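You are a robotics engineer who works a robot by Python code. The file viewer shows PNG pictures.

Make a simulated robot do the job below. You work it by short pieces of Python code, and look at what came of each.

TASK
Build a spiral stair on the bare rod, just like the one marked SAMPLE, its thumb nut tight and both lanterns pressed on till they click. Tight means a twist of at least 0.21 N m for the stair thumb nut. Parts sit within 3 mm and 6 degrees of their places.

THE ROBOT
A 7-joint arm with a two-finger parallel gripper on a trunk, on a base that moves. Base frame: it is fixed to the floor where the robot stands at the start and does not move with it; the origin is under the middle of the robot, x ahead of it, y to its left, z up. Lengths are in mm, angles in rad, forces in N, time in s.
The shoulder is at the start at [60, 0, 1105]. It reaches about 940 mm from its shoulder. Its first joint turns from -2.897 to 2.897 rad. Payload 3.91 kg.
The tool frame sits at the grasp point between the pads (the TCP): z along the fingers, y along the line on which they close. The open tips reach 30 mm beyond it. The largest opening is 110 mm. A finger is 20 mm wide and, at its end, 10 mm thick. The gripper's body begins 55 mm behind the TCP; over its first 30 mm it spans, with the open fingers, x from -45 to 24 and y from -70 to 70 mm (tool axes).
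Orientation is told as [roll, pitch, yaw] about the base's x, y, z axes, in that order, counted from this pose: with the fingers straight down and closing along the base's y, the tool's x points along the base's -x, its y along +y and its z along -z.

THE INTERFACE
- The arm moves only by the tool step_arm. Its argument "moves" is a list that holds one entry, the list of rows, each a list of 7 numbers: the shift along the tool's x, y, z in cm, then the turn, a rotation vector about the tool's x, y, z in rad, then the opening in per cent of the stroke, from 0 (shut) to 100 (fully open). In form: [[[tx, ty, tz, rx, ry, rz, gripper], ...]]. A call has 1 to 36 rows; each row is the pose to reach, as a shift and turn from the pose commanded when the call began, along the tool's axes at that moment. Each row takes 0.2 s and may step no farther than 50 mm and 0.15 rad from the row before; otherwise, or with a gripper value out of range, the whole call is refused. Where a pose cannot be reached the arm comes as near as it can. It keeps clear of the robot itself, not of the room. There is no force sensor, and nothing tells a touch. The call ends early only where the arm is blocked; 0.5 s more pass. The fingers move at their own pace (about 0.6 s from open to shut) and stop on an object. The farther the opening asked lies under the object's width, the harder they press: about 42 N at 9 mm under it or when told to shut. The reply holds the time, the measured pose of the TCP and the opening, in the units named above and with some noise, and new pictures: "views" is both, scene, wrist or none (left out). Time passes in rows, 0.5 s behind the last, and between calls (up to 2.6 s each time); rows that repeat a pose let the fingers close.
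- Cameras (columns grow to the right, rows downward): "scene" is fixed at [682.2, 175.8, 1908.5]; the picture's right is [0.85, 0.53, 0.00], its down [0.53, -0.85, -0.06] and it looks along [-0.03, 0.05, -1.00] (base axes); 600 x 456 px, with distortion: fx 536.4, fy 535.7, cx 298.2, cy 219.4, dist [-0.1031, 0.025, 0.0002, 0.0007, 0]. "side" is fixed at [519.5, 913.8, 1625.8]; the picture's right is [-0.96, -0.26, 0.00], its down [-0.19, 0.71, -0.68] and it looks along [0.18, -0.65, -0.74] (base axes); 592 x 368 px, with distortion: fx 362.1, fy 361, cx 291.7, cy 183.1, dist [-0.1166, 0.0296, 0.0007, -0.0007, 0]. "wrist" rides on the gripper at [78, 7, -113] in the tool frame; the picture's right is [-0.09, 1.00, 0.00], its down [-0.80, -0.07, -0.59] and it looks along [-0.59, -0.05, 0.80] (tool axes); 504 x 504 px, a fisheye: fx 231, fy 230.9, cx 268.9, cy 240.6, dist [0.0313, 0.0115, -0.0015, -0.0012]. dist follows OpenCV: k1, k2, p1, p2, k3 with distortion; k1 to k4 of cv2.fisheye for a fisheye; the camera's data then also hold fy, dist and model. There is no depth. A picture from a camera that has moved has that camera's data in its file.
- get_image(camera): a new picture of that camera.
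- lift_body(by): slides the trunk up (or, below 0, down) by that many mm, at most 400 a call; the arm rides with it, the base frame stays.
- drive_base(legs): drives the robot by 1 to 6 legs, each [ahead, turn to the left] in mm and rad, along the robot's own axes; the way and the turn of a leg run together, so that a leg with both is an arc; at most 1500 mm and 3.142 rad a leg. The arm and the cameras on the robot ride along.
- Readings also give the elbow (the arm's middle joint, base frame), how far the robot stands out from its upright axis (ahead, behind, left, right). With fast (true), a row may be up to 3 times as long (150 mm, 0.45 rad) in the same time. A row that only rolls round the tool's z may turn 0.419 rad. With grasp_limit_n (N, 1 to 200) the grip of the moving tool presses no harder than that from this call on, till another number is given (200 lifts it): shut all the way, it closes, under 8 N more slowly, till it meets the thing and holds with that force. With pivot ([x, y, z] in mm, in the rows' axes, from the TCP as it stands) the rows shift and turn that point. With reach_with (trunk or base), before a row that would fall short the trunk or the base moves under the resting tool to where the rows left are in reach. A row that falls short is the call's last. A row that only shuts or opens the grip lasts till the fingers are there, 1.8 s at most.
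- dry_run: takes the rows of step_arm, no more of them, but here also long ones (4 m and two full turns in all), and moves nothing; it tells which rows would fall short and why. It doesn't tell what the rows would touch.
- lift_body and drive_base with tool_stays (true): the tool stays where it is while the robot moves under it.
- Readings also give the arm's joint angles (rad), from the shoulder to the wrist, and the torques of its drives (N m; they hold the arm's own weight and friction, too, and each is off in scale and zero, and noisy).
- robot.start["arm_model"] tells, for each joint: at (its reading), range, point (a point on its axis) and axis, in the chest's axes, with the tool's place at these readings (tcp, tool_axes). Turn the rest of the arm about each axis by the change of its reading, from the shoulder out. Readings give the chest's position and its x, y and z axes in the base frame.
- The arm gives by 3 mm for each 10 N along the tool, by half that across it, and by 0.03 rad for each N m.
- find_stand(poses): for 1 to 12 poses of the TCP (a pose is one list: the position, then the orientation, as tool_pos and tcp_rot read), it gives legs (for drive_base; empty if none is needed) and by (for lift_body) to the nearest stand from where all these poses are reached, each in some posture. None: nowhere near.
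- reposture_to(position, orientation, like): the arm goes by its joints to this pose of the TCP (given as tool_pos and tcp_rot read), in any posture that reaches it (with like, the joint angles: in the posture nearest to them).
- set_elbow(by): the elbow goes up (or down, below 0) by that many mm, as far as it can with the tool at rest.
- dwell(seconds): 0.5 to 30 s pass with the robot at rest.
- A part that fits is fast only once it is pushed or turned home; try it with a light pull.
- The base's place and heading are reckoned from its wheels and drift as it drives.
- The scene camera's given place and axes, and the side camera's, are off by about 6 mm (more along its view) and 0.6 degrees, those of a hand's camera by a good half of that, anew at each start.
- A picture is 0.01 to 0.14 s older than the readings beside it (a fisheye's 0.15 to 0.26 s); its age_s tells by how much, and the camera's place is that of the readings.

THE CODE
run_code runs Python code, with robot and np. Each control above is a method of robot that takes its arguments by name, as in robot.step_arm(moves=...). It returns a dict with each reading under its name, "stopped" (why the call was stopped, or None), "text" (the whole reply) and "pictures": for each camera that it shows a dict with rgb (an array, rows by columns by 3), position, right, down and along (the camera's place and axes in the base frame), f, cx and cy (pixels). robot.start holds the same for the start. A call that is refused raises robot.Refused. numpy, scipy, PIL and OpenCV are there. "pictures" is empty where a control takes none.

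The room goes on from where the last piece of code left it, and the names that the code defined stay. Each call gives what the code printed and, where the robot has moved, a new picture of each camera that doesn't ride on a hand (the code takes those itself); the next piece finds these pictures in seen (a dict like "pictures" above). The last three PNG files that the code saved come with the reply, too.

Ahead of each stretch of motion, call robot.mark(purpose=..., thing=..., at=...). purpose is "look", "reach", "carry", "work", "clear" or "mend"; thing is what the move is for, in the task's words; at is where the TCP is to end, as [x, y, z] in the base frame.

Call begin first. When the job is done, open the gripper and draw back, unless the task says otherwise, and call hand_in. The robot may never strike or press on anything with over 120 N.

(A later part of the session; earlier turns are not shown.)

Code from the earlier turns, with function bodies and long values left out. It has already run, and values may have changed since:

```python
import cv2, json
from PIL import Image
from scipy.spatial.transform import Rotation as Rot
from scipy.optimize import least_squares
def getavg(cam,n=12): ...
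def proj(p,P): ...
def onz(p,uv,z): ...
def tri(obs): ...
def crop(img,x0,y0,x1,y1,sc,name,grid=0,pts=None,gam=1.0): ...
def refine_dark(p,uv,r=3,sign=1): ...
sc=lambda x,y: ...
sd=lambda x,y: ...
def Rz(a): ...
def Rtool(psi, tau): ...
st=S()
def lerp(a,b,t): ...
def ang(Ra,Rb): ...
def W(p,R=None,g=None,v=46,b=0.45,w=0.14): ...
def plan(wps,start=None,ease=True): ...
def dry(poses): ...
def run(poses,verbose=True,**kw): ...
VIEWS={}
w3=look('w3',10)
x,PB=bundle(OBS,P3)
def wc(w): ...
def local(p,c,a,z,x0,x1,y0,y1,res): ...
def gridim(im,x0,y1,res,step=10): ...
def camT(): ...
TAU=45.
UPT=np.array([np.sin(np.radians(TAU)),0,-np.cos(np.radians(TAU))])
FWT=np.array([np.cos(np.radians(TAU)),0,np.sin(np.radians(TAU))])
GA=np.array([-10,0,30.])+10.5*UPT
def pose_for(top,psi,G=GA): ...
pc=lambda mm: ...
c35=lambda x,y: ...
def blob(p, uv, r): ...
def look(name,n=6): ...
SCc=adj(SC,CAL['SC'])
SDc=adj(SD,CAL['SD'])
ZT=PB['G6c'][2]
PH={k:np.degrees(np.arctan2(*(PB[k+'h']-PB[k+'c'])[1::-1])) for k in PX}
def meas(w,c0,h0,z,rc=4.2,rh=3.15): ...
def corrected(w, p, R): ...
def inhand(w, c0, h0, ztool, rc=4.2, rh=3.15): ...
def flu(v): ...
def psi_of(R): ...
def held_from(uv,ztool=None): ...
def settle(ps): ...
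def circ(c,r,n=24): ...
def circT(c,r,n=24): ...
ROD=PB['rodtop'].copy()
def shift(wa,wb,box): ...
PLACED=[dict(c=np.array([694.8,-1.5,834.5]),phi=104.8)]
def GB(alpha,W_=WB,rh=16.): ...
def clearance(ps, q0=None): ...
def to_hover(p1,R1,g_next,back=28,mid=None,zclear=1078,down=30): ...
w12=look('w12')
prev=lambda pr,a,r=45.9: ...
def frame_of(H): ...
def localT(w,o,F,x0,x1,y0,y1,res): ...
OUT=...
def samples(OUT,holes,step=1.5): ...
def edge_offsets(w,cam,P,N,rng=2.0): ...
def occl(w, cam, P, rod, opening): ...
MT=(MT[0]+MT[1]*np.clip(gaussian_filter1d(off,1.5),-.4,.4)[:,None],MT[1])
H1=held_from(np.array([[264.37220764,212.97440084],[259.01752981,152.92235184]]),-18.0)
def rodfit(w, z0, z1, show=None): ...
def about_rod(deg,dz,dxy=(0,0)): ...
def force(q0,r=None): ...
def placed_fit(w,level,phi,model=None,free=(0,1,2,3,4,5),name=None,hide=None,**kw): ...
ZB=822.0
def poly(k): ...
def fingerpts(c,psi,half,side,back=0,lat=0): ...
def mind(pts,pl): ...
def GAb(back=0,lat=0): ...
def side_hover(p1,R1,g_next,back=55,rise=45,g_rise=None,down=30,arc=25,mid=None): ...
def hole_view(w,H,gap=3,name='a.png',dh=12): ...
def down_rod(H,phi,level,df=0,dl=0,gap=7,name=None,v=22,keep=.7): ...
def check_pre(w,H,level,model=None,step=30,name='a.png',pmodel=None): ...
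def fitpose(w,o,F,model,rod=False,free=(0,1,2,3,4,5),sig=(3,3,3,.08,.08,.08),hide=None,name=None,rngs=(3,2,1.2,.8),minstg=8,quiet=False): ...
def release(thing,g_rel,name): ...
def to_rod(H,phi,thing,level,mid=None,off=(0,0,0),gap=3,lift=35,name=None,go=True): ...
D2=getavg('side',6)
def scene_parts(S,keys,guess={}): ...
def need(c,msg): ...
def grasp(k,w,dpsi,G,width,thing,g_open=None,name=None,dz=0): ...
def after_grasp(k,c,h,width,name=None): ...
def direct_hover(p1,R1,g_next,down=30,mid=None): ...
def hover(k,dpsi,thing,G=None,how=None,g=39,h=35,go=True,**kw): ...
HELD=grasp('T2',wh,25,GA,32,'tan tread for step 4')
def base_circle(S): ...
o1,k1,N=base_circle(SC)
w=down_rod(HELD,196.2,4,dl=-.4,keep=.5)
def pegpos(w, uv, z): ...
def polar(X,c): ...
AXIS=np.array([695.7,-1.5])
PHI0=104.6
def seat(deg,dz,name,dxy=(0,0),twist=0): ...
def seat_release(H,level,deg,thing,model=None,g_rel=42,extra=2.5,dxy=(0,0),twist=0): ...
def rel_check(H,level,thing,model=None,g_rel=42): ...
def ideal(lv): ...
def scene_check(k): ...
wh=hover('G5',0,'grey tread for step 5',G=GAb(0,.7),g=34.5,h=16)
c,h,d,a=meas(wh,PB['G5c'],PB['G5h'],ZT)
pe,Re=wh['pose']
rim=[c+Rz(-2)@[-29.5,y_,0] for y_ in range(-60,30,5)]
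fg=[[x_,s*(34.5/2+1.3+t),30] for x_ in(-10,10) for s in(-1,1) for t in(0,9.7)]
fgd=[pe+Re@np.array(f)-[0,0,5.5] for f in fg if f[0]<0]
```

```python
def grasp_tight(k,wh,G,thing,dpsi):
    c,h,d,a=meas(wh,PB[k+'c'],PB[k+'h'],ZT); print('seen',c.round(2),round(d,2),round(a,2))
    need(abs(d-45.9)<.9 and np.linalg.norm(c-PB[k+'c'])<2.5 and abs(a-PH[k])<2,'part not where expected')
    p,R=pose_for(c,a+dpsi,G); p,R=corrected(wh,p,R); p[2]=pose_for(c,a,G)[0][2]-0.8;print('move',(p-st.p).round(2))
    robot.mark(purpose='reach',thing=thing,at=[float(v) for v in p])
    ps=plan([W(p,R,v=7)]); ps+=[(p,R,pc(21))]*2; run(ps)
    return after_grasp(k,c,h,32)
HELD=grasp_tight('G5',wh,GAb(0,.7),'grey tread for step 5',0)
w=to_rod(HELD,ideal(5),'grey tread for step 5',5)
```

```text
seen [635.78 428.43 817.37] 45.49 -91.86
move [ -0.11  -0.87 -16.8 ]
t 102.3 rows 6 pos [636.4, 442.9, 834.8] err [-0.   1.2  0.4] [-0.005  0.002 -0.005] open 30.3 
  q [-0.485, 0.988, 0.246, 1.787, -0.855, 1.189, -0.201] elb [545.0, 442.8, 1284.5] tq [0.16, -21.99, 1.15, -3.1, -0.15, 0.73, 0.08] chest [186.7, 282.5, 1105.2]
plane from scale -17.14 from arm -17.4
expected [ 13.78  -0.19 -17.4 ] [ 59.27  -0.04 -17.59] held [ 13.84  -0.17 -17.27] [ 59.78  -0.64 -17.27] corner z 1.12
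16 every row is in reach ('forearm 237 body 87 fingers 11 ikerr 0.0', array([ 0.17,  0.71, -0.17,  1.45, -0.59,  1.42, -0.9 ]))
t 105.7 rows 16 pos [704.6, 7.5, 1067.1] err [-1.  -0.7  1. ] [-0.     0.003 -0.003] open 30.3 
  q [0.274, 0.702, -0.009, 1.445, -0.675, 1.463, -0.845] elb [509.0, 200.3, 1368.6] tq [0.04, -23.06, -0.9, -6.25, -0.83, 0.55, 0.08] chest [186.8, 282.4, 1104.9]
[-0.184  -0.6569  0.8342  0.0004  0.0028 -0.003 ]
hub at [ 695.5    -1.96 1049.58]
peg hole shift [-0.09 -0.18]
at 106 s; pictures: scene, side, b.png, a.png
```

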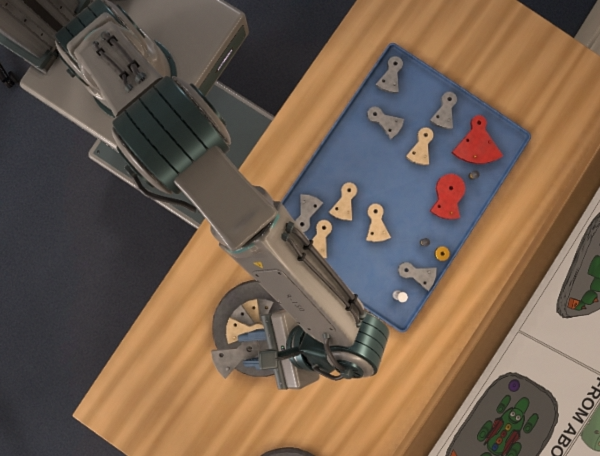

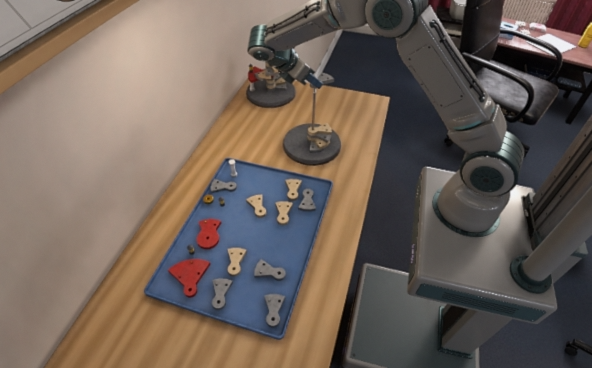

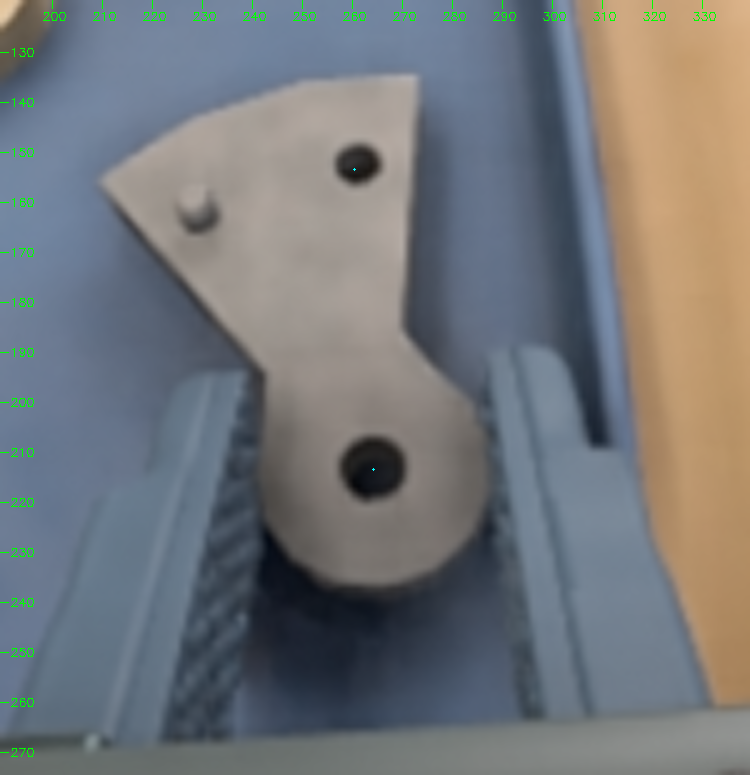

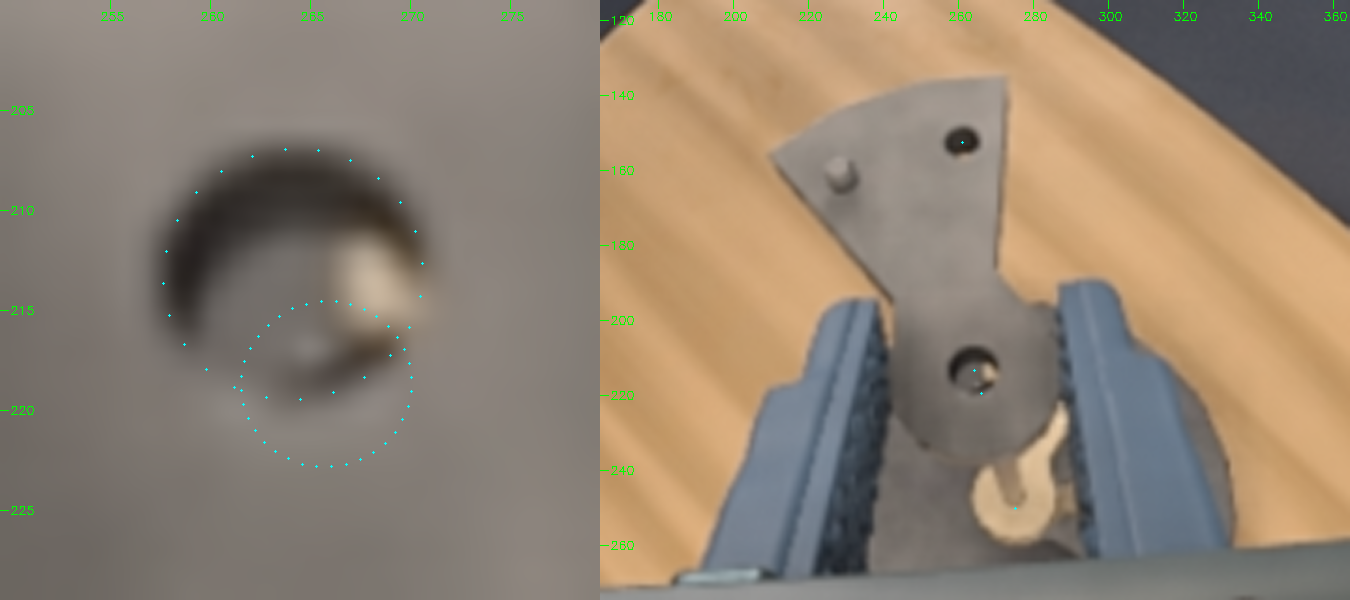

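```python
def enh(w,H,gap):
    u,v=H['uv'][0].round().astype(int);I=w['f32'][v-9:v+11,u-9:u+11];lo,hi=np.percentile(I,1),np.percentile(I,99)
    J=np.zeros_like(w['f32']);J[v-9:v+11,u-9:u+11]=(I-lo)/(hi-lo)*255
    return crop(J,u-9,v-9,u+11,v+11,24,None,5,np.r_[proj(camT(),circT(H['c'],4.3)),proj(camT(),circT(H['c']-(12+gap)*UPT,3.1,36))],gam=.8)
w20=getavg('wrist',24);w['f32']=w20['f32']
HT2=held_from(inhand(VIEWS['gT2'],GA,GA+41*FWT+[0,19,0],-18.6)[2],-18.56)
Image.fromarray(np.hstack([enh(w,HELD,3.4),enh(VIEWS['rT2'],HT2,2.8),enh(VIEWS['w7'],H1,3)])).save('a.png')
Image.fromarray(np.hstack([crop(VIEWS[n]['f32'],255,225,295,265,14,None,5) for n in('rG5','rT2')])).save('b.png')
```

```text
plane from scale -18.85 from arm -18.56
at 106 s; pictures: a.png, b.png
```

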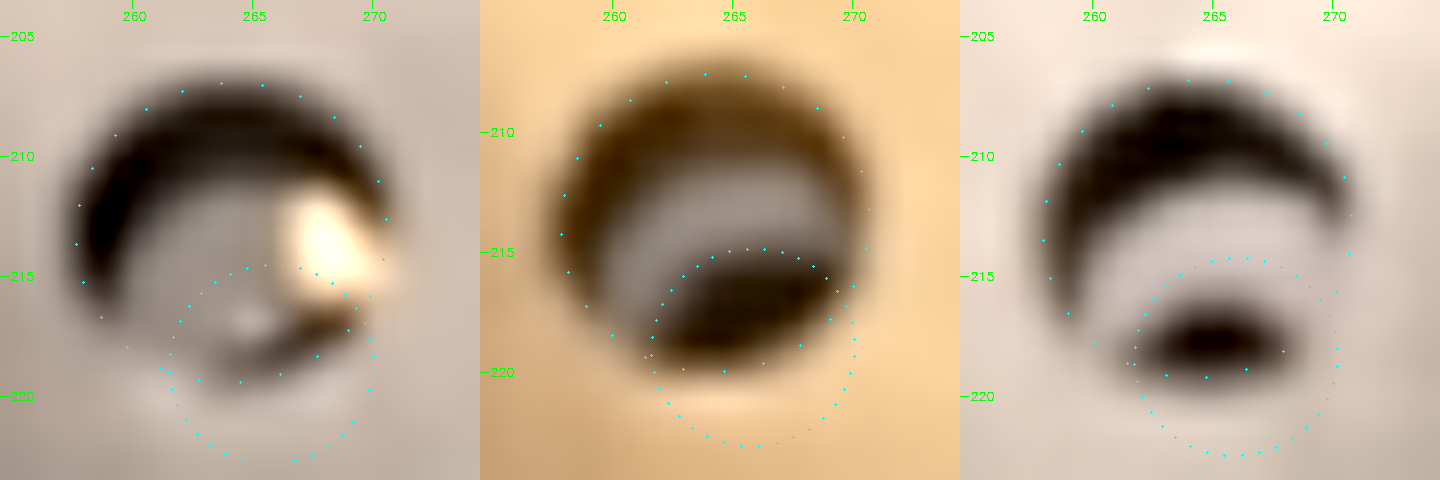

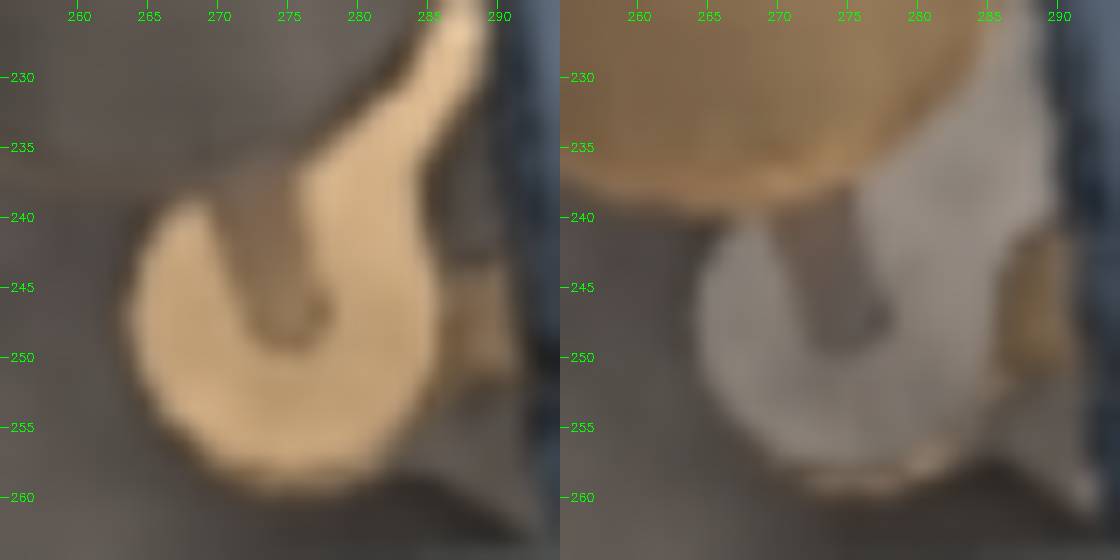

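```python
def check_pre(w,H,level,model=None,step=30,name='a.png',pmodel=None):
    model=model or MT;o,F=frame_of(H)
    print('held 6dof:',end=' ');o1,F1=fitpose(w,o,F,model,rod=True)
    print('held flat:',end=' ');o2,F2=fitpose(w,o,F,model,rod=True,free=(0,1,5))
    tilt=np.degrees(Rot.from_matrix(F.T@F1).as_rotvec())
    pe,Re=w['pose'];pr=PLACED[-1];c=wc(w)
    Fw=Re@F2;phi=np.degrees(np.arctan2(Fw[1,0],Fw[0,0]))%360;print('held phi',round(phi,2),'ideal',round(ideal(level),2),'hub',(pe+Re@o2).round(2))
    cam=camT();ol=H.get('out',OUT);hp=[proj(cam,np.c_[ol,np.full(len(ol),z)]@F2.T+o2).astype(np.float32) for z in(0,-6,-12)]
    def hide(P):
        uv=proj(cam,P);return np.array([max(cv2.pointPolygonTest(h_,(float(a),float(b)),True) for h_ in hp)>-2.5 for a,b in uv])
    print('prev:',end=' ');pl=placed_fit(w,level-1,pr['phi'],model=pmodel,free=(0,1,5),hide=hide,name=name,sig=(.5,.5,1,1,1,.02),rngs=(1.5,1.,.8))
    mm=(prev(pl,step)-(pe+Re@(o2+F2@[45.9,0,0])))@Fw;print('mismatch in tread axes',mm.round(2))
    return dict(mm=mm,tilt=tilt,phi=phi,shift=np.linalg.norm(o2-o))
def finish(H,level,thing,df=0,dl=0,model=None,pmodel=None,step=30,g_rel=42,phi=None):
    if phi is None:
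        e=(PLACED[-1]['phi']+step-ideal(level)+180)%360-180;phi=ideal(level)+e-np.clip(e,-.5,.5)
    w=down_rod(H,phi,level,df=df,dl=dl,keep=.5)
    r=check_pre(w,H,level,model=model,step=step,pmodel=pmodel)
    need(np.abs(r['tilt'][:2]).max()<3 and r['shift']<1.0 and abs(r['mm'][0])<1.2 and abs(r['mm'][1])<1.5,'before seating')
    t=r['mm'][1];deg=np.degrees((t-np.clip(t,-.4,.4))/45.9);e=(r['phi']+deg-ideal(level)+180)%360-180
    return seat_release(H,level,deg,thing,model=model,g_rel=g_rel,twist=-e if abs(e)>.9 else 0)
ok=finish(HELD,5,'grey tread for step 5',df=-.6,dl=-.5)
```

```text
12 ('forearm 157 body 25 fingers 10 ikerr 0.0', array([ 0.23,  0.96, -0.08,  1.48, -0.66,  1.21, -0.68]))
t 108.3 rows 12 pos [704.5, 9.4, 907.0] err [-1.1  0.8  1.7] [-0.001 -0.001 -0.   ] open 30.7 
  q [0.257, 0.953, -0.031, 1.485, -0.698, 1.229, -0.661] elb [563.3, 192.0, 1293.5] tq [0.01, -24.75, -0.84, -5.18, -0.57, 0.64, 0.1] chest [186.7, 282.3, 1104.9]
[-0.4182 -0.0086  1.3401 -0.0007 -0.0006 -0.0013]
hub at [695.43  -1.15 889.07] hole at [662.69 -33.38 889.07]
held 6dof: fit n 106 med 0.16 d [ 0.75  0.03 -1.22] deg [-0.9  -0.94  0.28] dil -0.23 sd [0.17 0.06 0.56 0.3  0.37 0.08 0.04]
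held flat: fit n 108 med 0.2 d [ 0.5  -0.04  0.  ] deg [0.   0.   0.36] dil -0.26 sd [0.05 0.05 0.08 0.03]
held phi 224.9 ideal 224.6 hub [695.05  -1.47 889.07]
prev: fit n 62 med 0.2 d [-1.7 -0.8  0. ] deg [0.   0.   0.61] dil -0.15 sd [0.06 0.12 0.14 0.04]
placed {'c': array([697.1402761 ,  -0.29962507, 870.        ]), 'phi': np.float64(195.27465280866994)}
mismatch in tread axes [ -2.31   0.93 -19.07]
Traceback (most recent call last):
  File "code59", line 23, in <module>
    ok=finish(HELD,5,'grey tread for step 5',df=-.6,dl=-.5)
  File "code59", line 20, in finish
    need(np.abs(r['tilt'][:2]).max()<3 and r['shift']<1.0 and abs(r['mm'][0])<1.2 and abs(r['mm'][1])<1.5,'before seating')
    ~~~~^^^^^^^^^^^^^^^^^^^^^^^^^^^^^^^^^^^^^^^^^^^^^^^^^^^^^^^^^^^^^^^^^^^^^^^^^^^^^^^^^^^^^^^^^^^^^^^^^^^^^^^^^^^^^^^^^^^
  File "code51", line 4, in need
    if not c: raise RuntimeError('CHECK FAILED: '+msg)
              ^^^^^^^^^^^^^^^^^^^^^^^^^^^^^^^^^^^^^^^^
RuntimeError: CHECK FAILED: before seating
at 108 s; pictures: scene, side, a.png
```

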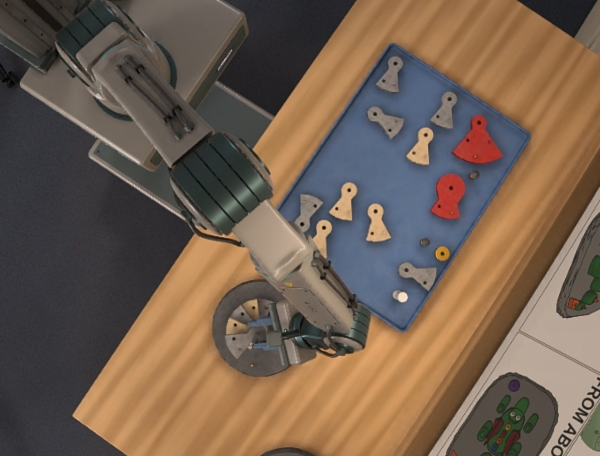

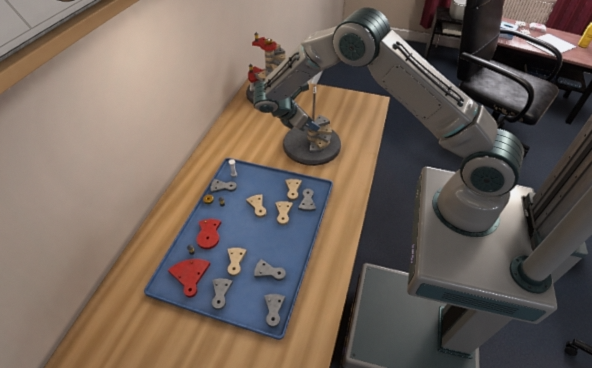

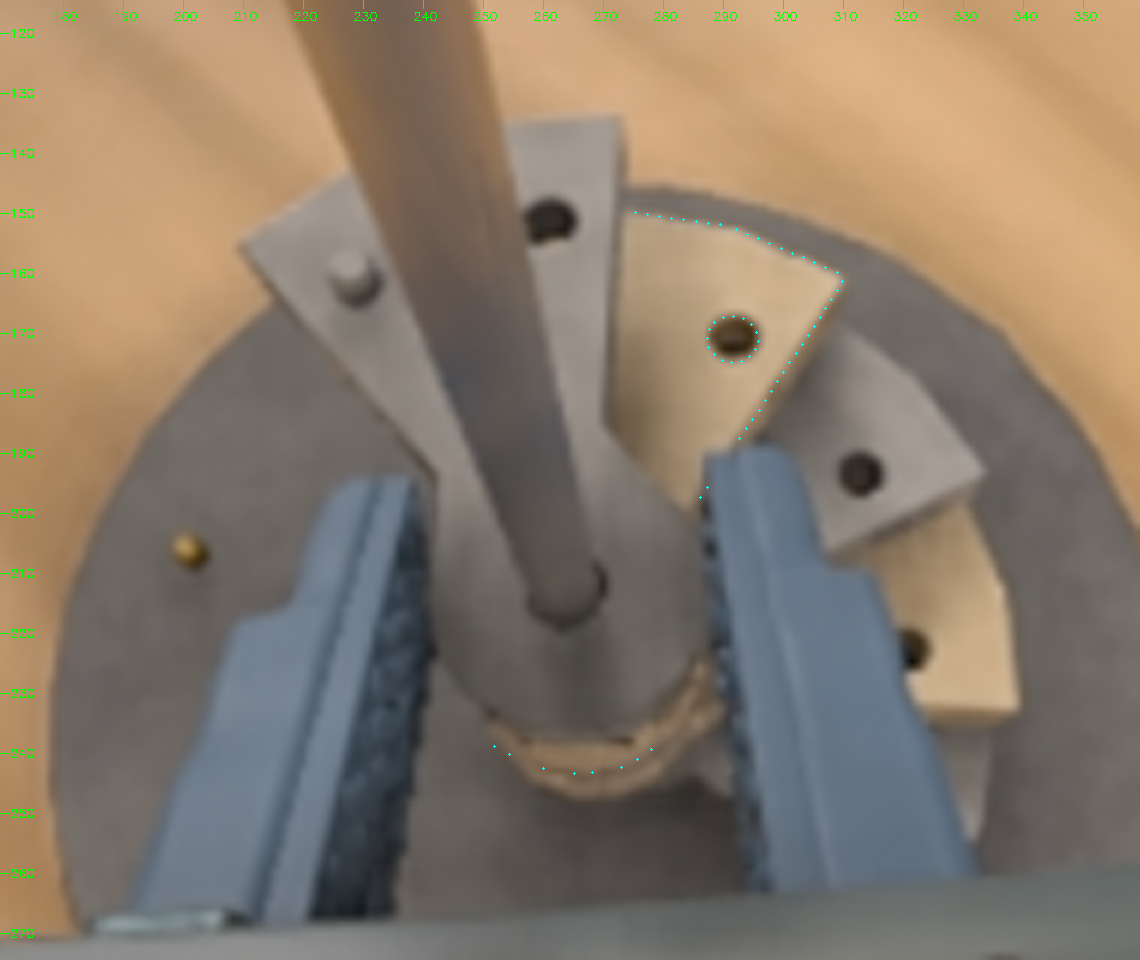

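```python
def settle(ps):
    P=[(st.p,st.R,st.g)]+ps;a=P[-2];b=P[-1];d=max(np.linalg.norm(b[0]-a[0])/1.0,ang(a[1],b[1])/0.004,1.001)
    if d>6:
        m1=lerp(a,b,1-min(.4,3.5/d));m2=lerp(a,b,1-.6/d);return ps[:-1]+[(m1[0],m1[1],b[2]),(m2[0],m2[1],b[2]),b]
    m=lerp(a,b,1-min(.4,.7/d)); return ps[:-1]+[(m[0],m[1],b[2]),b]
def check_pre(w,H,level,model=None,step=30,name='a.png',pmodel=None):
    model=model or MT;o,F=frame_of(H)
    print('held 6dof:',end=' ');o1,F1=fitpose(w,o,F,model,rod=True)
    print('held flat:',end=' ');o2,F2=fitpose(w,o,F,model,rod=True,free=(0,1,5))
    tilt=np.degrees(Rot.from_matrix(F.T@F1).as_rotvec())
    pe,Re=w['pose'];pr=PLACED[-1];c=wc(w)
    Fw=Re@F2;phi=np.degrees(np.arctan2(Fw[1,0],Fw[0,0]))%360;hub=pe+Re@(o+o2)/2;print('held phi',round(phi,2),'ideal',round(ideal(level),2),'hub',hub.round(2))
    cam=camT();ol=H.get('out',OUT);hp=[proj(cam,np.c_[ol,np.full(len(ol),z)]@F2.T+o2).astype(np.float32) for z in(0,-6,-12)]
    def hide(P):
        uv=proj(cam,P);return np.array([max(cv2.pointPolygonTest(h_,(float(a),float(b)),True) for h_ in hp)>-2.5 for a,b in uv])
    print('prev:',end=' ');oo,FF=fitpose(w,Re.T@(np.array([*hub[:2],ZB+12*(level-1)])-pe),Re.T@Rz(pr['phi']),pmodel or MT,rod=True,free=(0,1,2,5),hide=hide,name=name,sig=(.08,.08,3,1,1,.03),rngs=(2,1.5,1.,.8))
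    G=Re@FF;pl=dict(c=pe+Re@oo,phi=np.degrees(np.arctan2(G[1,0],G[0,0]))%360);print(pl)
    mm=(prev(pl,step)-(hub+Fw@[45.9,0,0]))@Fw;print('mismatch in tread axes',mm.round(2))
    return dict(mm=mm,tilt=tilt,phi=phi,shift=np.linalg.norm(o2-o))
def finish2(H,level,thing,model=None,pmodel=None,step=30,g_rel=42):
    r=check_pre(VIEWS['d'+H['k']],H,level,model=model,step=step,pmodel=pmodel)
    need(np.abs(r['tilt'][:2]).max()<3 and r['shift']<1.0 and abs(r['mm'][0])<1.2 and abs(r['mm'][1])<1.5 and abs(r['mm'][2]+19)<5.5,'before seating')
    t=r['mm'][1];deg=np.degrees((t-np.clip(t,-.4,.4))/45.9);e=(r['phi']+deg-ideal(level)+180)%360-180
    return seat_release(H,level,deg,thing,model=model,g_rel=g_rel,twist=-e if abs(e)>.9 else 0)
def finish(H,level,thing,df=0,dl=0,phi=None,step=30,**kw):
    if phi is None:
        e=(PLACED[-1]['phi']+step-ideal(level)+180)%360-180;phi=ideal(level)+e-np.clip(e,-.5,.5)
    down_rod(H,phi,level,df=df,dl=dl,keep=.5);return finish2(H,level,thing,step=step,**kw)
print(VIEWS['dG5']['age_s'],[(k,VIEWS[k]['age_s']) for k in('dG2','dT2','xT2','xG2','hG5')])
ok=finish2(HELD,5,'grey tread for step 5')
```

```text
0.236 [('dG2', 0.22), ('dT2', 0.25), ('xT2', 0.228), ('xG2', 0.23), ('hG5', 0.24)]
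held 6dof: fit n 106 med 0.16 d [ 0.75  0.03 -1.22] deg [-0.9  -0.94  0.28] dil -0.23 sd [0.17 0.06 0.56 0.3  0.37 0.08 0.04]
held flat: fit n 108 med 0.2 d [ 0.5  -0.04  0.  ] deg [0.   0.   0.36] dil -0.26 sd [0.05 0.05 0.08 0.03]
held phi 224.9 ideal 224.6 hub [695.24  -1.31 889.07]
prev: fit n 53 med 0.11 d [ 1.04  1.02 -6.25] deg [ 0.    0.   -0.04] dil 0.04 sd [0.47 0.25 0.94 0.22 0.04]
{'c': array([694.49295423,  -2.55696786, 863.7522669 ]), 'phi': np.float64(194.62585080616316)}
mismatch in tread axes [  1.41   0.12 -25.32]
Traceback (most recent call last):
  File "code60", line 31, in <module>
    ok=finish2(HELD,5,'grey tread for step 5')
  File "code60", line 23, in finish2
    need(np.abs(r['tilt'][:2]).max()<3 and r['shift']<1.0 and abs(r['mm'][0])<1.2 and abs(r['mm'][1])<1.5 and abs(r['mm'][2]+19)<5.5,'before seating')
    ~~~~^^^^^^^^^^^^^^^^^^^^^^^^^^^^^^^^^^^^^^^^^^^^^^^^^^^^^^^^^^^^^^^^^^^^^^^^^^^^^^^^^^^^^^^^^^^^^^^^^^^^^^^^^^^^^^^^^^^^^^^^^^^^^^^^^^^^^^^^^^^^^^
  File "code51", line 4, in need
    if not c: raise RuntimeError('CHECK FAILED: '+msg)
              ^^^^^^^^^^^^^^^^^^^^^^^^^^^^^^^^^^^^^^^^
RuntimeError: CHECK FAILED: before seating
at 108 s; pictures: a.png
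```

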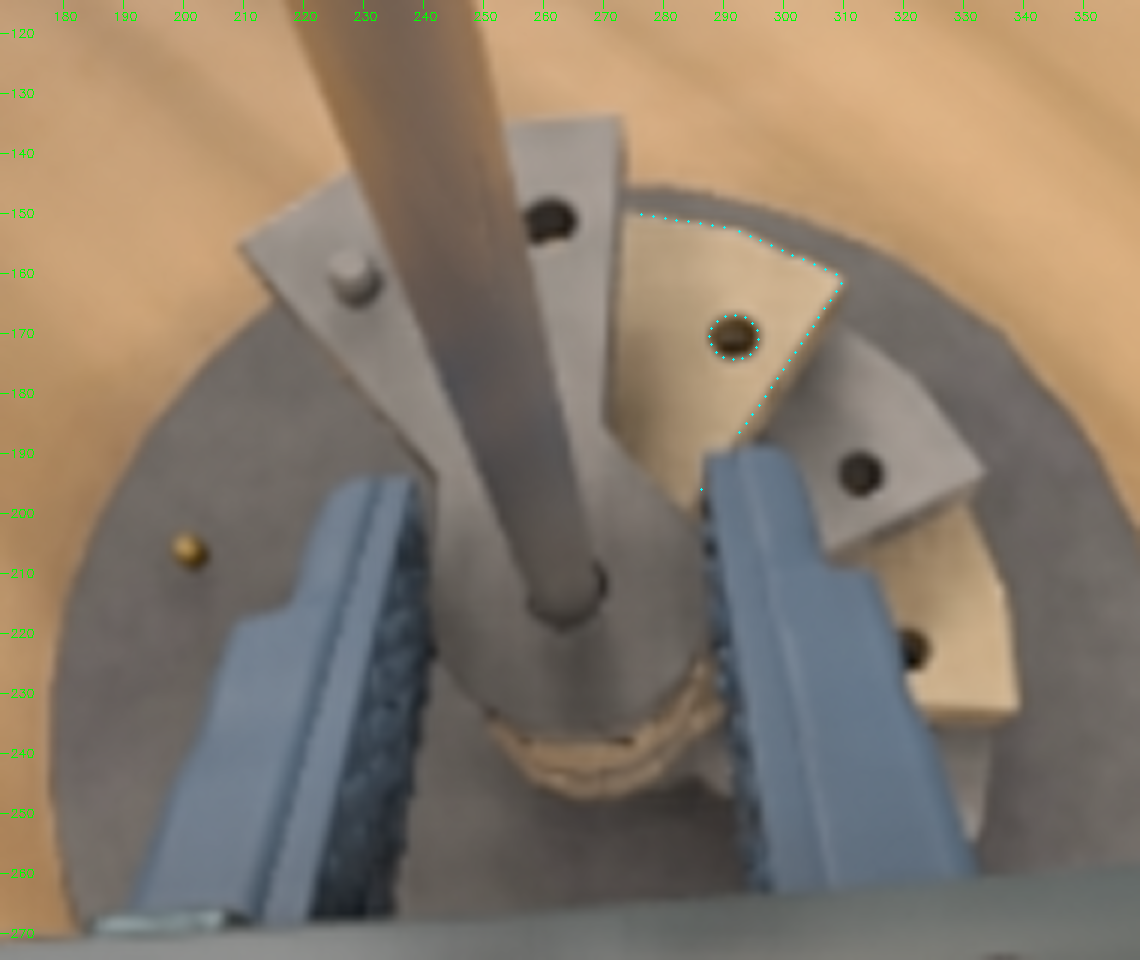

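```python
D3=getavg('side',6);S4=getavg('scene',6)
print('side',shift(D2,D3,(279,135,300,165)),shift(D2,D3,(325,152,345,168)),shift(D2,D3,(300,156,325,168)))
o2,k2,N=base_circle(S4);ok=k1&k2;print(least_squares(lambda d:(N[ok,:2]@d-(o2-o1)[ok]),[0,0],loss='cauchy',f_scale=.3).x)
def rimfit(w):
    c=wc(w);a=np.linspace(0,2*np.pi,180,endpoint=False);N=np.c_[np.cos(a),np.sin(a),0*a];P=np.array([*AXIS,ZB])+96*N
    pe,Re=w['pose'];uv=proj(c,P);vis=(uv[:,1]<250)&~occl(w,camT(),(P-pe)@Re,(Re.T@(ROD-pe),Re.T@[0,0,1.]),w['rd']['opening']+2.6)
    off,stg=edge_offsets(w,c,P[vis],N[vis],5);ok=stg>15;A=np.c_[N[vis][ok,:2],np.ones(ok.sum())]
    s=least_squares(lambda d:A@d-off[ok],[0,0,0],loss='soft_l1',f_scale=.3);return s.x.round(2),ok.sum(),'dz',round(-s.x[2]/96*(c['position'][2]-ZB),1)
for n in('w9','w10','dG2','sG2','xG2','dT2','sT2','xT2','dG5'): print(n,rimfit(VIEWS[n]))
w=VIEWS['dG5'];wn=getavg('wrist',4);print(np.abs(wn['f32']-w['f32']).mean(),shift(w,wn,(284,162,300,178)))
```

```text
side (array([0.47, 0.36]), 0.962) (array([-0.08,  0.04]), 0.999) (array([-0.12, -0.05]), 0.992)
[ 0.83218555 -0.01382942]
w9 (array([-0.82,  0.68, -0.85]), np.int64(92), 'dz', np.float64(1.5))
w10 (array([-0.41,  0.2 , -1.2 ]), np.int64(92), 'dz', np.float64(2.0))
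dG2 (array([-0.74,  0.2 , -1.26]), np.int64(93), 'dz', np.float64(2.5))
sG2 (array([-1.48,  0.31, -1.21]), np.int64(94), 'dz', np.float64(2.3))
xG2 (array([-1.98,  0.36, -0.13]), np.int64(93), 'dz', np.float64(0.3))
dT2 (array([-0.39, -0.17, -1.14]), np.int64(89), 'dz', np.float64(2.4))
sT2 (array([ 0.59,  0.14, -0.98]), np.int64(92), 'dz', np.float64(2.0))
xT2 (array([-0.78,  0.32, -0.25]), np.int64(92), 'dz', np.float64(0.5))
dG5 (array([ 0.58,  0.91, -2.2 ]), np.int64(80), 'dz', np.float64(4.9))
2.8426857 (array([ 0., -0.]), 1.0)
at 108 s; pictures: none, as the robot has not moved
```

```python
ok=seat_release(HELD,5,0.,'grey tread for step 5')
print(rimfit(VIEWS['sG5']),rimfit(VIEWS['xG5']))
```

```text
t 109.7 rows 5 pos [705.1, 8.1, 898.6] err [-0.5 -0.5  1.8] [-0.005  0.002 -0.001] open 30.7 
  q [0.255, 0.972, -0.035, 1.477, -0.7, 1.223, -0.654] elb [568.0, 192.3, 1287.2] tq [-0.34, -22.93, 0.44, -4.74, 0.01, -0.16, 0.04] chest [186.5, 282.4, 1105.0]
[-0.3009 -0.469   1.8882 -0.0042  0.0025 -0.0019]
force [-1.1 -0.8  4.6]
top z 881.07 nominal 882.0 turn in grip [ 0.13 -0.28 -0.07]
t 111.4 rows 6 pos [706.7, 8.6, 912.9] err [1.1 0.  2.1] [-0.003  0.    -0.001] open 42.5 
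  q [0.253, 0.944, -0.033, 1.487, -0.696, 1.236, -0.667] elb [563.4, 191.3, 1300.0] tq [0.25, -24.45, -1.04, -5.56, -0.55, 0.77, 0.04] chest [186.7, 282.3, 1104.9]
fit n 112 med 0.12 d [1.53 0.28 0.53] deg [-0.36  1.48  0.36] dil -0.2 sd [0.16 0.06 0.61 0.35 0.38 0.07 0.04]
placed {'c': array([694.80278957,  -2.77143982, 882.52801246]), 'phi': np.float64(224.9559460871146)}
fit n 111 med 0.18 d [1.3  0.21 0.  ] deg [0.   0.   0.39] dil -0.28 sd [0.05 0.05 0.07 0.03]
placed {'c': array([694.9184724 ,  -2.56130239, 882.        ]), 'phi': np.float64(224.9888207241144)}
  level 4 (np.float64(45.79), np.float64(194.88)) ideal 194.6
  level 3 (np.float64(47.58), np.float64(164.51)) ideal 164.6
(array([-0.19,  0.44, -1.4 ]), np.int64(80), 'dz', np.float64(3.0)) (array([ 0.18, -0.32,  0.1 ]), np.int64(78), 'dz', np.float64(-0.2))
at 111 s; pictures: scene, side, b.png
```

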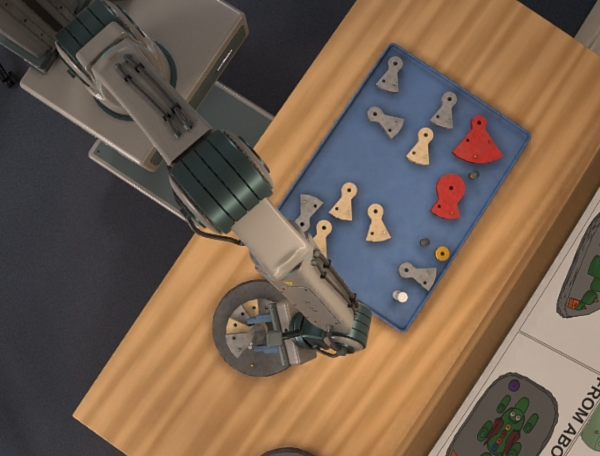

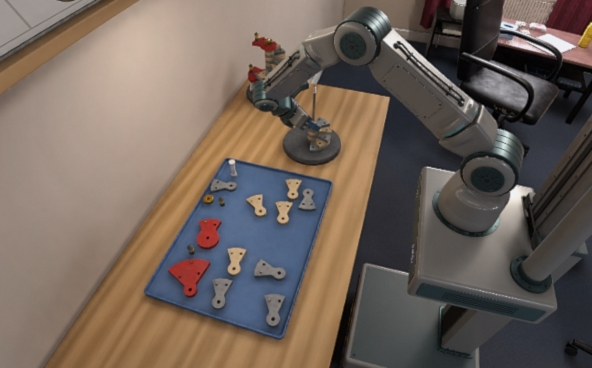

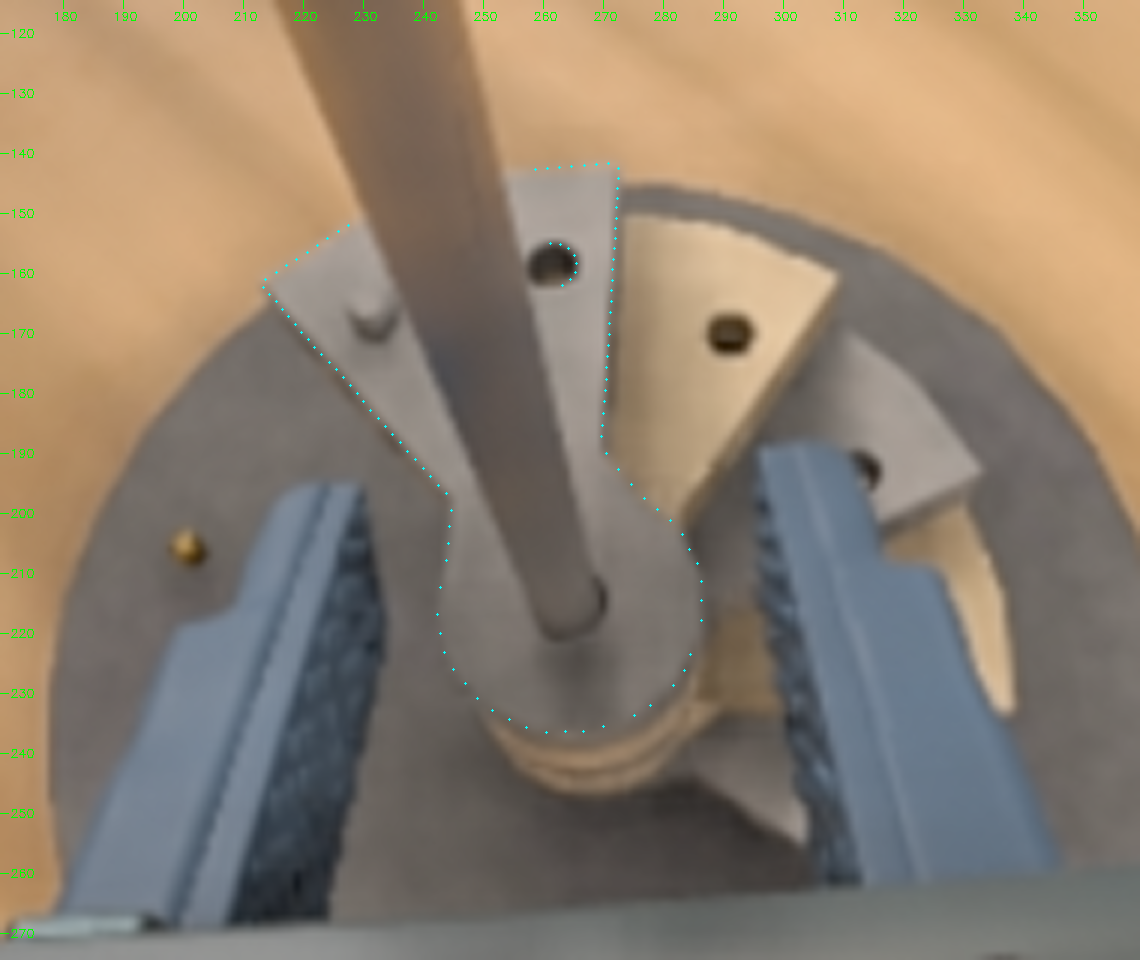

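```python
PLACED[-1]['c'][:2]=AXIS;ZB=821.6
PB['pillar']=tri([(SCc,sc(611,1068)),(SDc,sd(551,71)),(wc(w12),c35(181,543)-np.array([0,-40]))])[0];print(PB['pillar'])
PP=PB['pillar']
def sideview(c,P,half,res,gam=.8):
    # picture warped onto the upright plane through P that faces the camera
    d=P[:2]-c['position'][:2];d/=np.linalg.norm(d);rt=np.array([d[1],-d[0],0])
    xs=np.arange(-half[0],half[0],res);zs=np.arange(half[2],half[1],-res);X,Z=np.meshgrid(xs,zs)
    uv=proj(c,np.array(P)+X.ravel()[:,None]*rt+Z.ravel()[:,None]*np.array([0,0,1.])).astype(np.float32)
    im=cv2.remap(c['f32'],uv[:,0].reshape(X.shape),uv[:,1].reshape(X.shape),cv2.INTER_CUBIC)
    return gridim(255*(np.clip(im,0,255)/255)**gam,-half[0],half[2],res,5)
base=np.array([PP[0],PP[1],ZT-12])
ims=[sideview(wc(VIEWS[n]),base,(20,-15,80),.12) for n in('w4','hT2','w6')]
smp=onz(wc(w3),(266.5,81),ZB+2)[0];print(smp)
ims.append(sideview(wc(w3),np.array([smp[0],smp[1],ZB]),(20,-15,80),.12))
Image.fromarray(np.hstack(ims)).save('a.png')
for n in('w4','hT2','w6'): print((wc(VIEWS[n])['position']-base).round())
Image.fromarray(gridim(local(wc(w12),PP,0,PP[2],-25,25,-25,25,.08),-25,25,.08,5)).save('b.png')
```

```text
[897.35924509 204.13593484 864.6262153 ]
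[ 990.62747177 -240.17111366  823.6       ]
[-206.  260.  205.]
[-211.  264.  195.]
[-191. -223.  397.]
at 111 s; pictures: a.png, b.png
```

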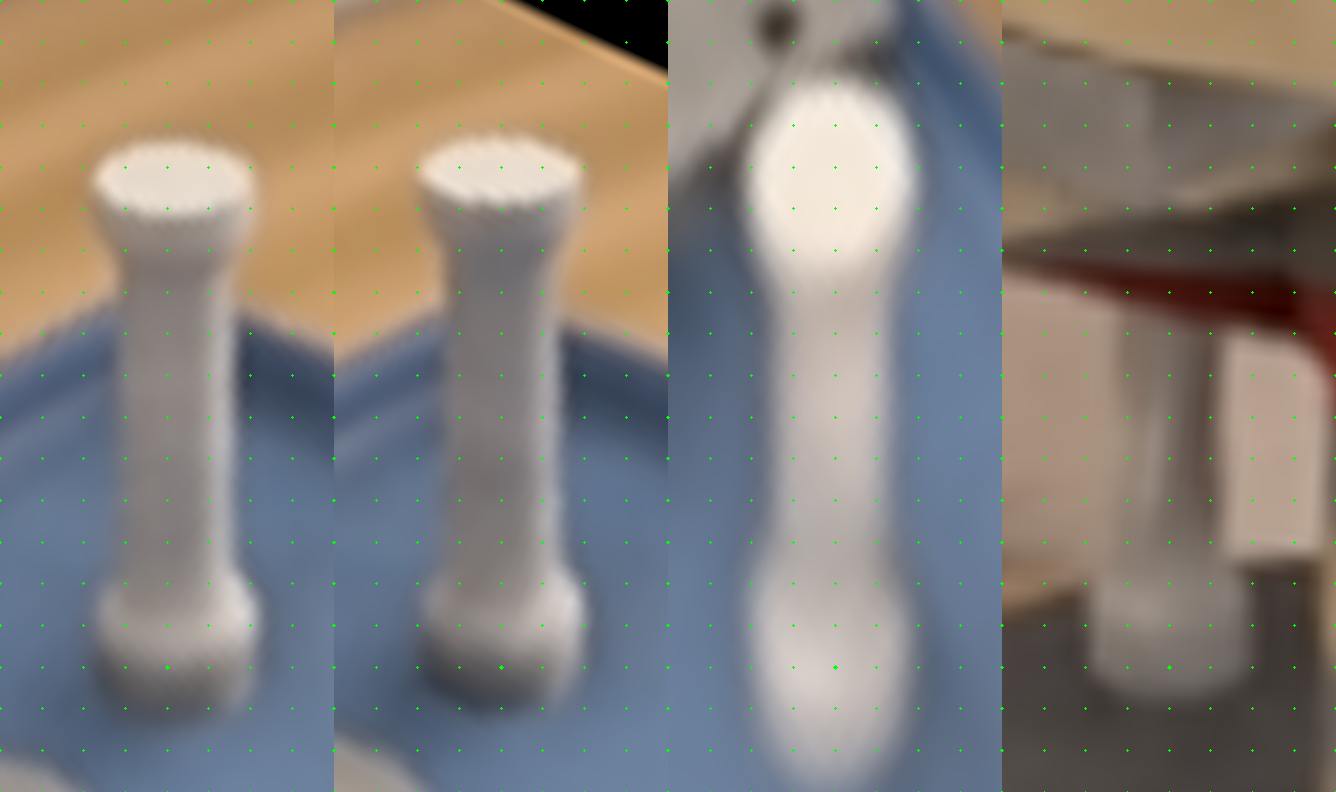

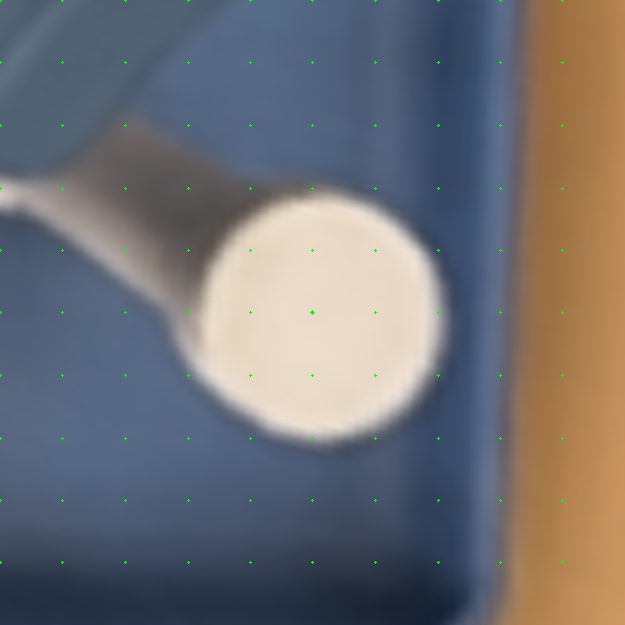

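```python
CORN=np.array([-10,0,30.])
GP=CORN+4*FWT-15*UPT     # pillar's foot centre in the tool frame
PB['pillar']=np.array([897.6,204.0,864.8]);ZF=ZT-12
foot=np.array([*PB['pillar'][:2],ZF])
p,R=pose_for(foot+[0,0,52],78,GP)
f=st.R@FWT
A=st.p-45*f;A[2]=1060
ps=settle(plan([W(A,b=40),W([765,110,1075],Rtool(152,TAU),pc(32)),W(p+[0,0,45],R,b=20),W(p,R,v=20)]))
print(len(ps),dry(ps),clearance(ps))
```

```text
26 would fall short: row 10, 11, 12, 13, 14, 15, 16, 17, 18, 19, 20, 21, 22, 23, 24, 25 (row 10: joint 6 at its end (1 is at the shoulder); short by 9.0 mm and 0.14 rad; another posture of the arm reaches the last pose; with reach_with the robot looks for a place from which the rows are in reach) ('forearm 134 body 44 fingers 22 ikerr 22.2', array([0.41, 1.14, 0.12, 1.08, 0.73, 1.18, 1.03]))
at 111 s; pictures: scene, side
```

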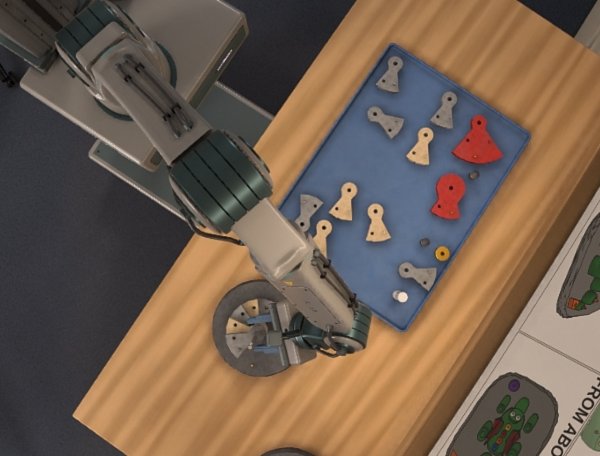

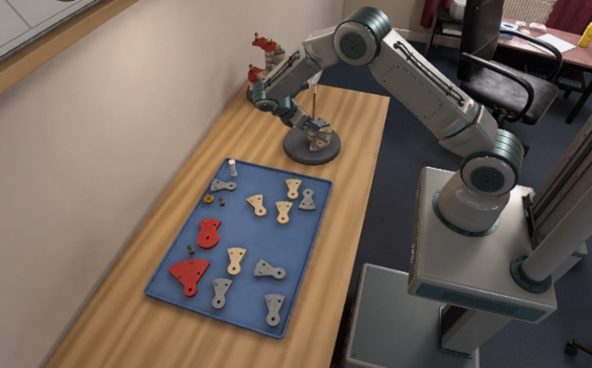

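```python
A=st.p-45*f;A[2]=1010
ps=settle(plan([W(A,b=40),W([800,120,1030],Rtool(152,18),pc(32)),W(p+[0,0,45],R,b=20),W(p,R,v=20)]))
d=dry(ps);print(len(ps),d,clearance(ps))
```

```text
26 every row is in reach ('forearm 136 body 47 fingers 21 ikerr 0.0', array([0.39, 1.14, 0.08, 1.08, 0.77, 1.19, 1.02]))
at 111 s; pictures: scene, side
```

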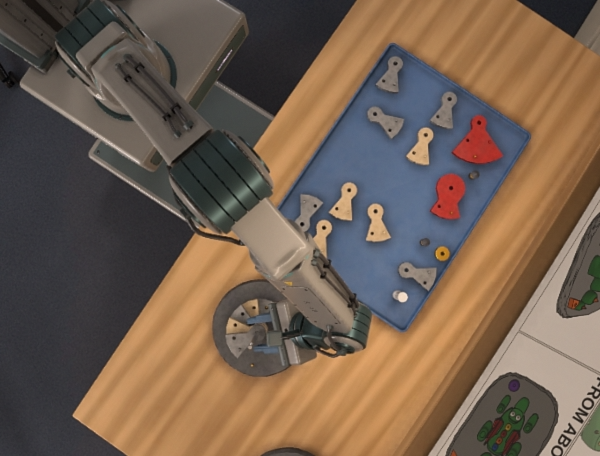

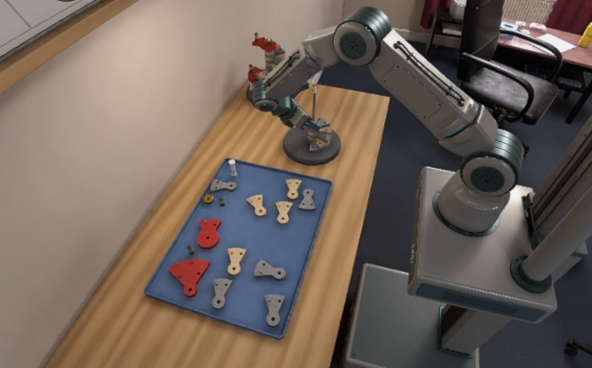

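```python
robot.mark(purpose='reach',thing='white pillar',at=[float(v) for v in p-[0,0,52]])
run(ps);wh=look('hP')
def circfit(w,cam,c0,r0,n=(0,0,1.),rngs=(3,1.5,.8),arc=None,minstg=10,fixr=False):
    n=np.array(n,float);e1=np.cross(n,[0,1.,0]);e1/=np.linalg.norm(e1);e2=np.cross(n,e1);c0=np.array(c0,float)
    a=np.linspace(0,2*np.pi,48,endpoint=False);N=np.cos(a)[:,None]*e1+np.sin(a)[:,None]*e2
    if arc is not None: N=N[N@arc[0]>arc[1]]
    for rng in rngs:
        off,stg=edge_offsets(w,cam,c0+r0*N,N,rng);ok=stg>minstg;A=np.c_[N@e1,N@e2,np.ones(len(N))*(0 if fixr else 1)][ok]
        s=least_squares(lambda d:np.r_[A@d-off[ok],d*1e-2],[0,0,0],loss='cauchy',f_scale=.2);c0=c0+s.x[0]*e1+s.x[1]*e2;r0+=s.x[2]
    return c0,r0,int(ok.sum()),round(float(np.median(np.abs(s.fun))),2)
cap=circfit(wh,wc(wh),PB['pillar'],9.75);print(cap)
cap12=circfit(w12,wc(w12),PB['pillar'],9.75);print(cap12)
print(tri([(wc(wh),proj(wc(wh),cap[0])[0]),(wc(w12),proj(wc(w12),cap12[0])[0])]))
crop(wh['f32'],190,150,340,275,7,'a.png',10,proj(wc(wh),np.r_[circ(cap[0],cap[1]),circ([*cap[0][:2],ZF],9.75)]),gam=.8)
```

```text
t 116.9 rows 26 pos [893.1, 188.2, 902.0] err [-0.7  1.9  1.3] [ 0.    -0.002  0.006] open 32.3 
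  q [0.377, 1.138, 0.056, 1.087, 0.789, 1.203, 1.002] elb [578.6, 145.8, 1229.9] tq [0.18, -27.23, 0.75, -6.43, 0.62, 0.5, 0.11] chest [186.8, 282.3, 1104.9]
(array([897.96041746, 203.66356753, 864.8       ]), np.float64(9.647946535539484), 48, 0.07)
(array([897.92007626, 203.8138552 , 864.8       ]), np.float64(9.658264398383222), 46, 0.04)
(array([897.98723165, 203.72960259, 864.65125099]), [0.04, 0.04])
at 117 s; pictures: scene, side, a.png
```

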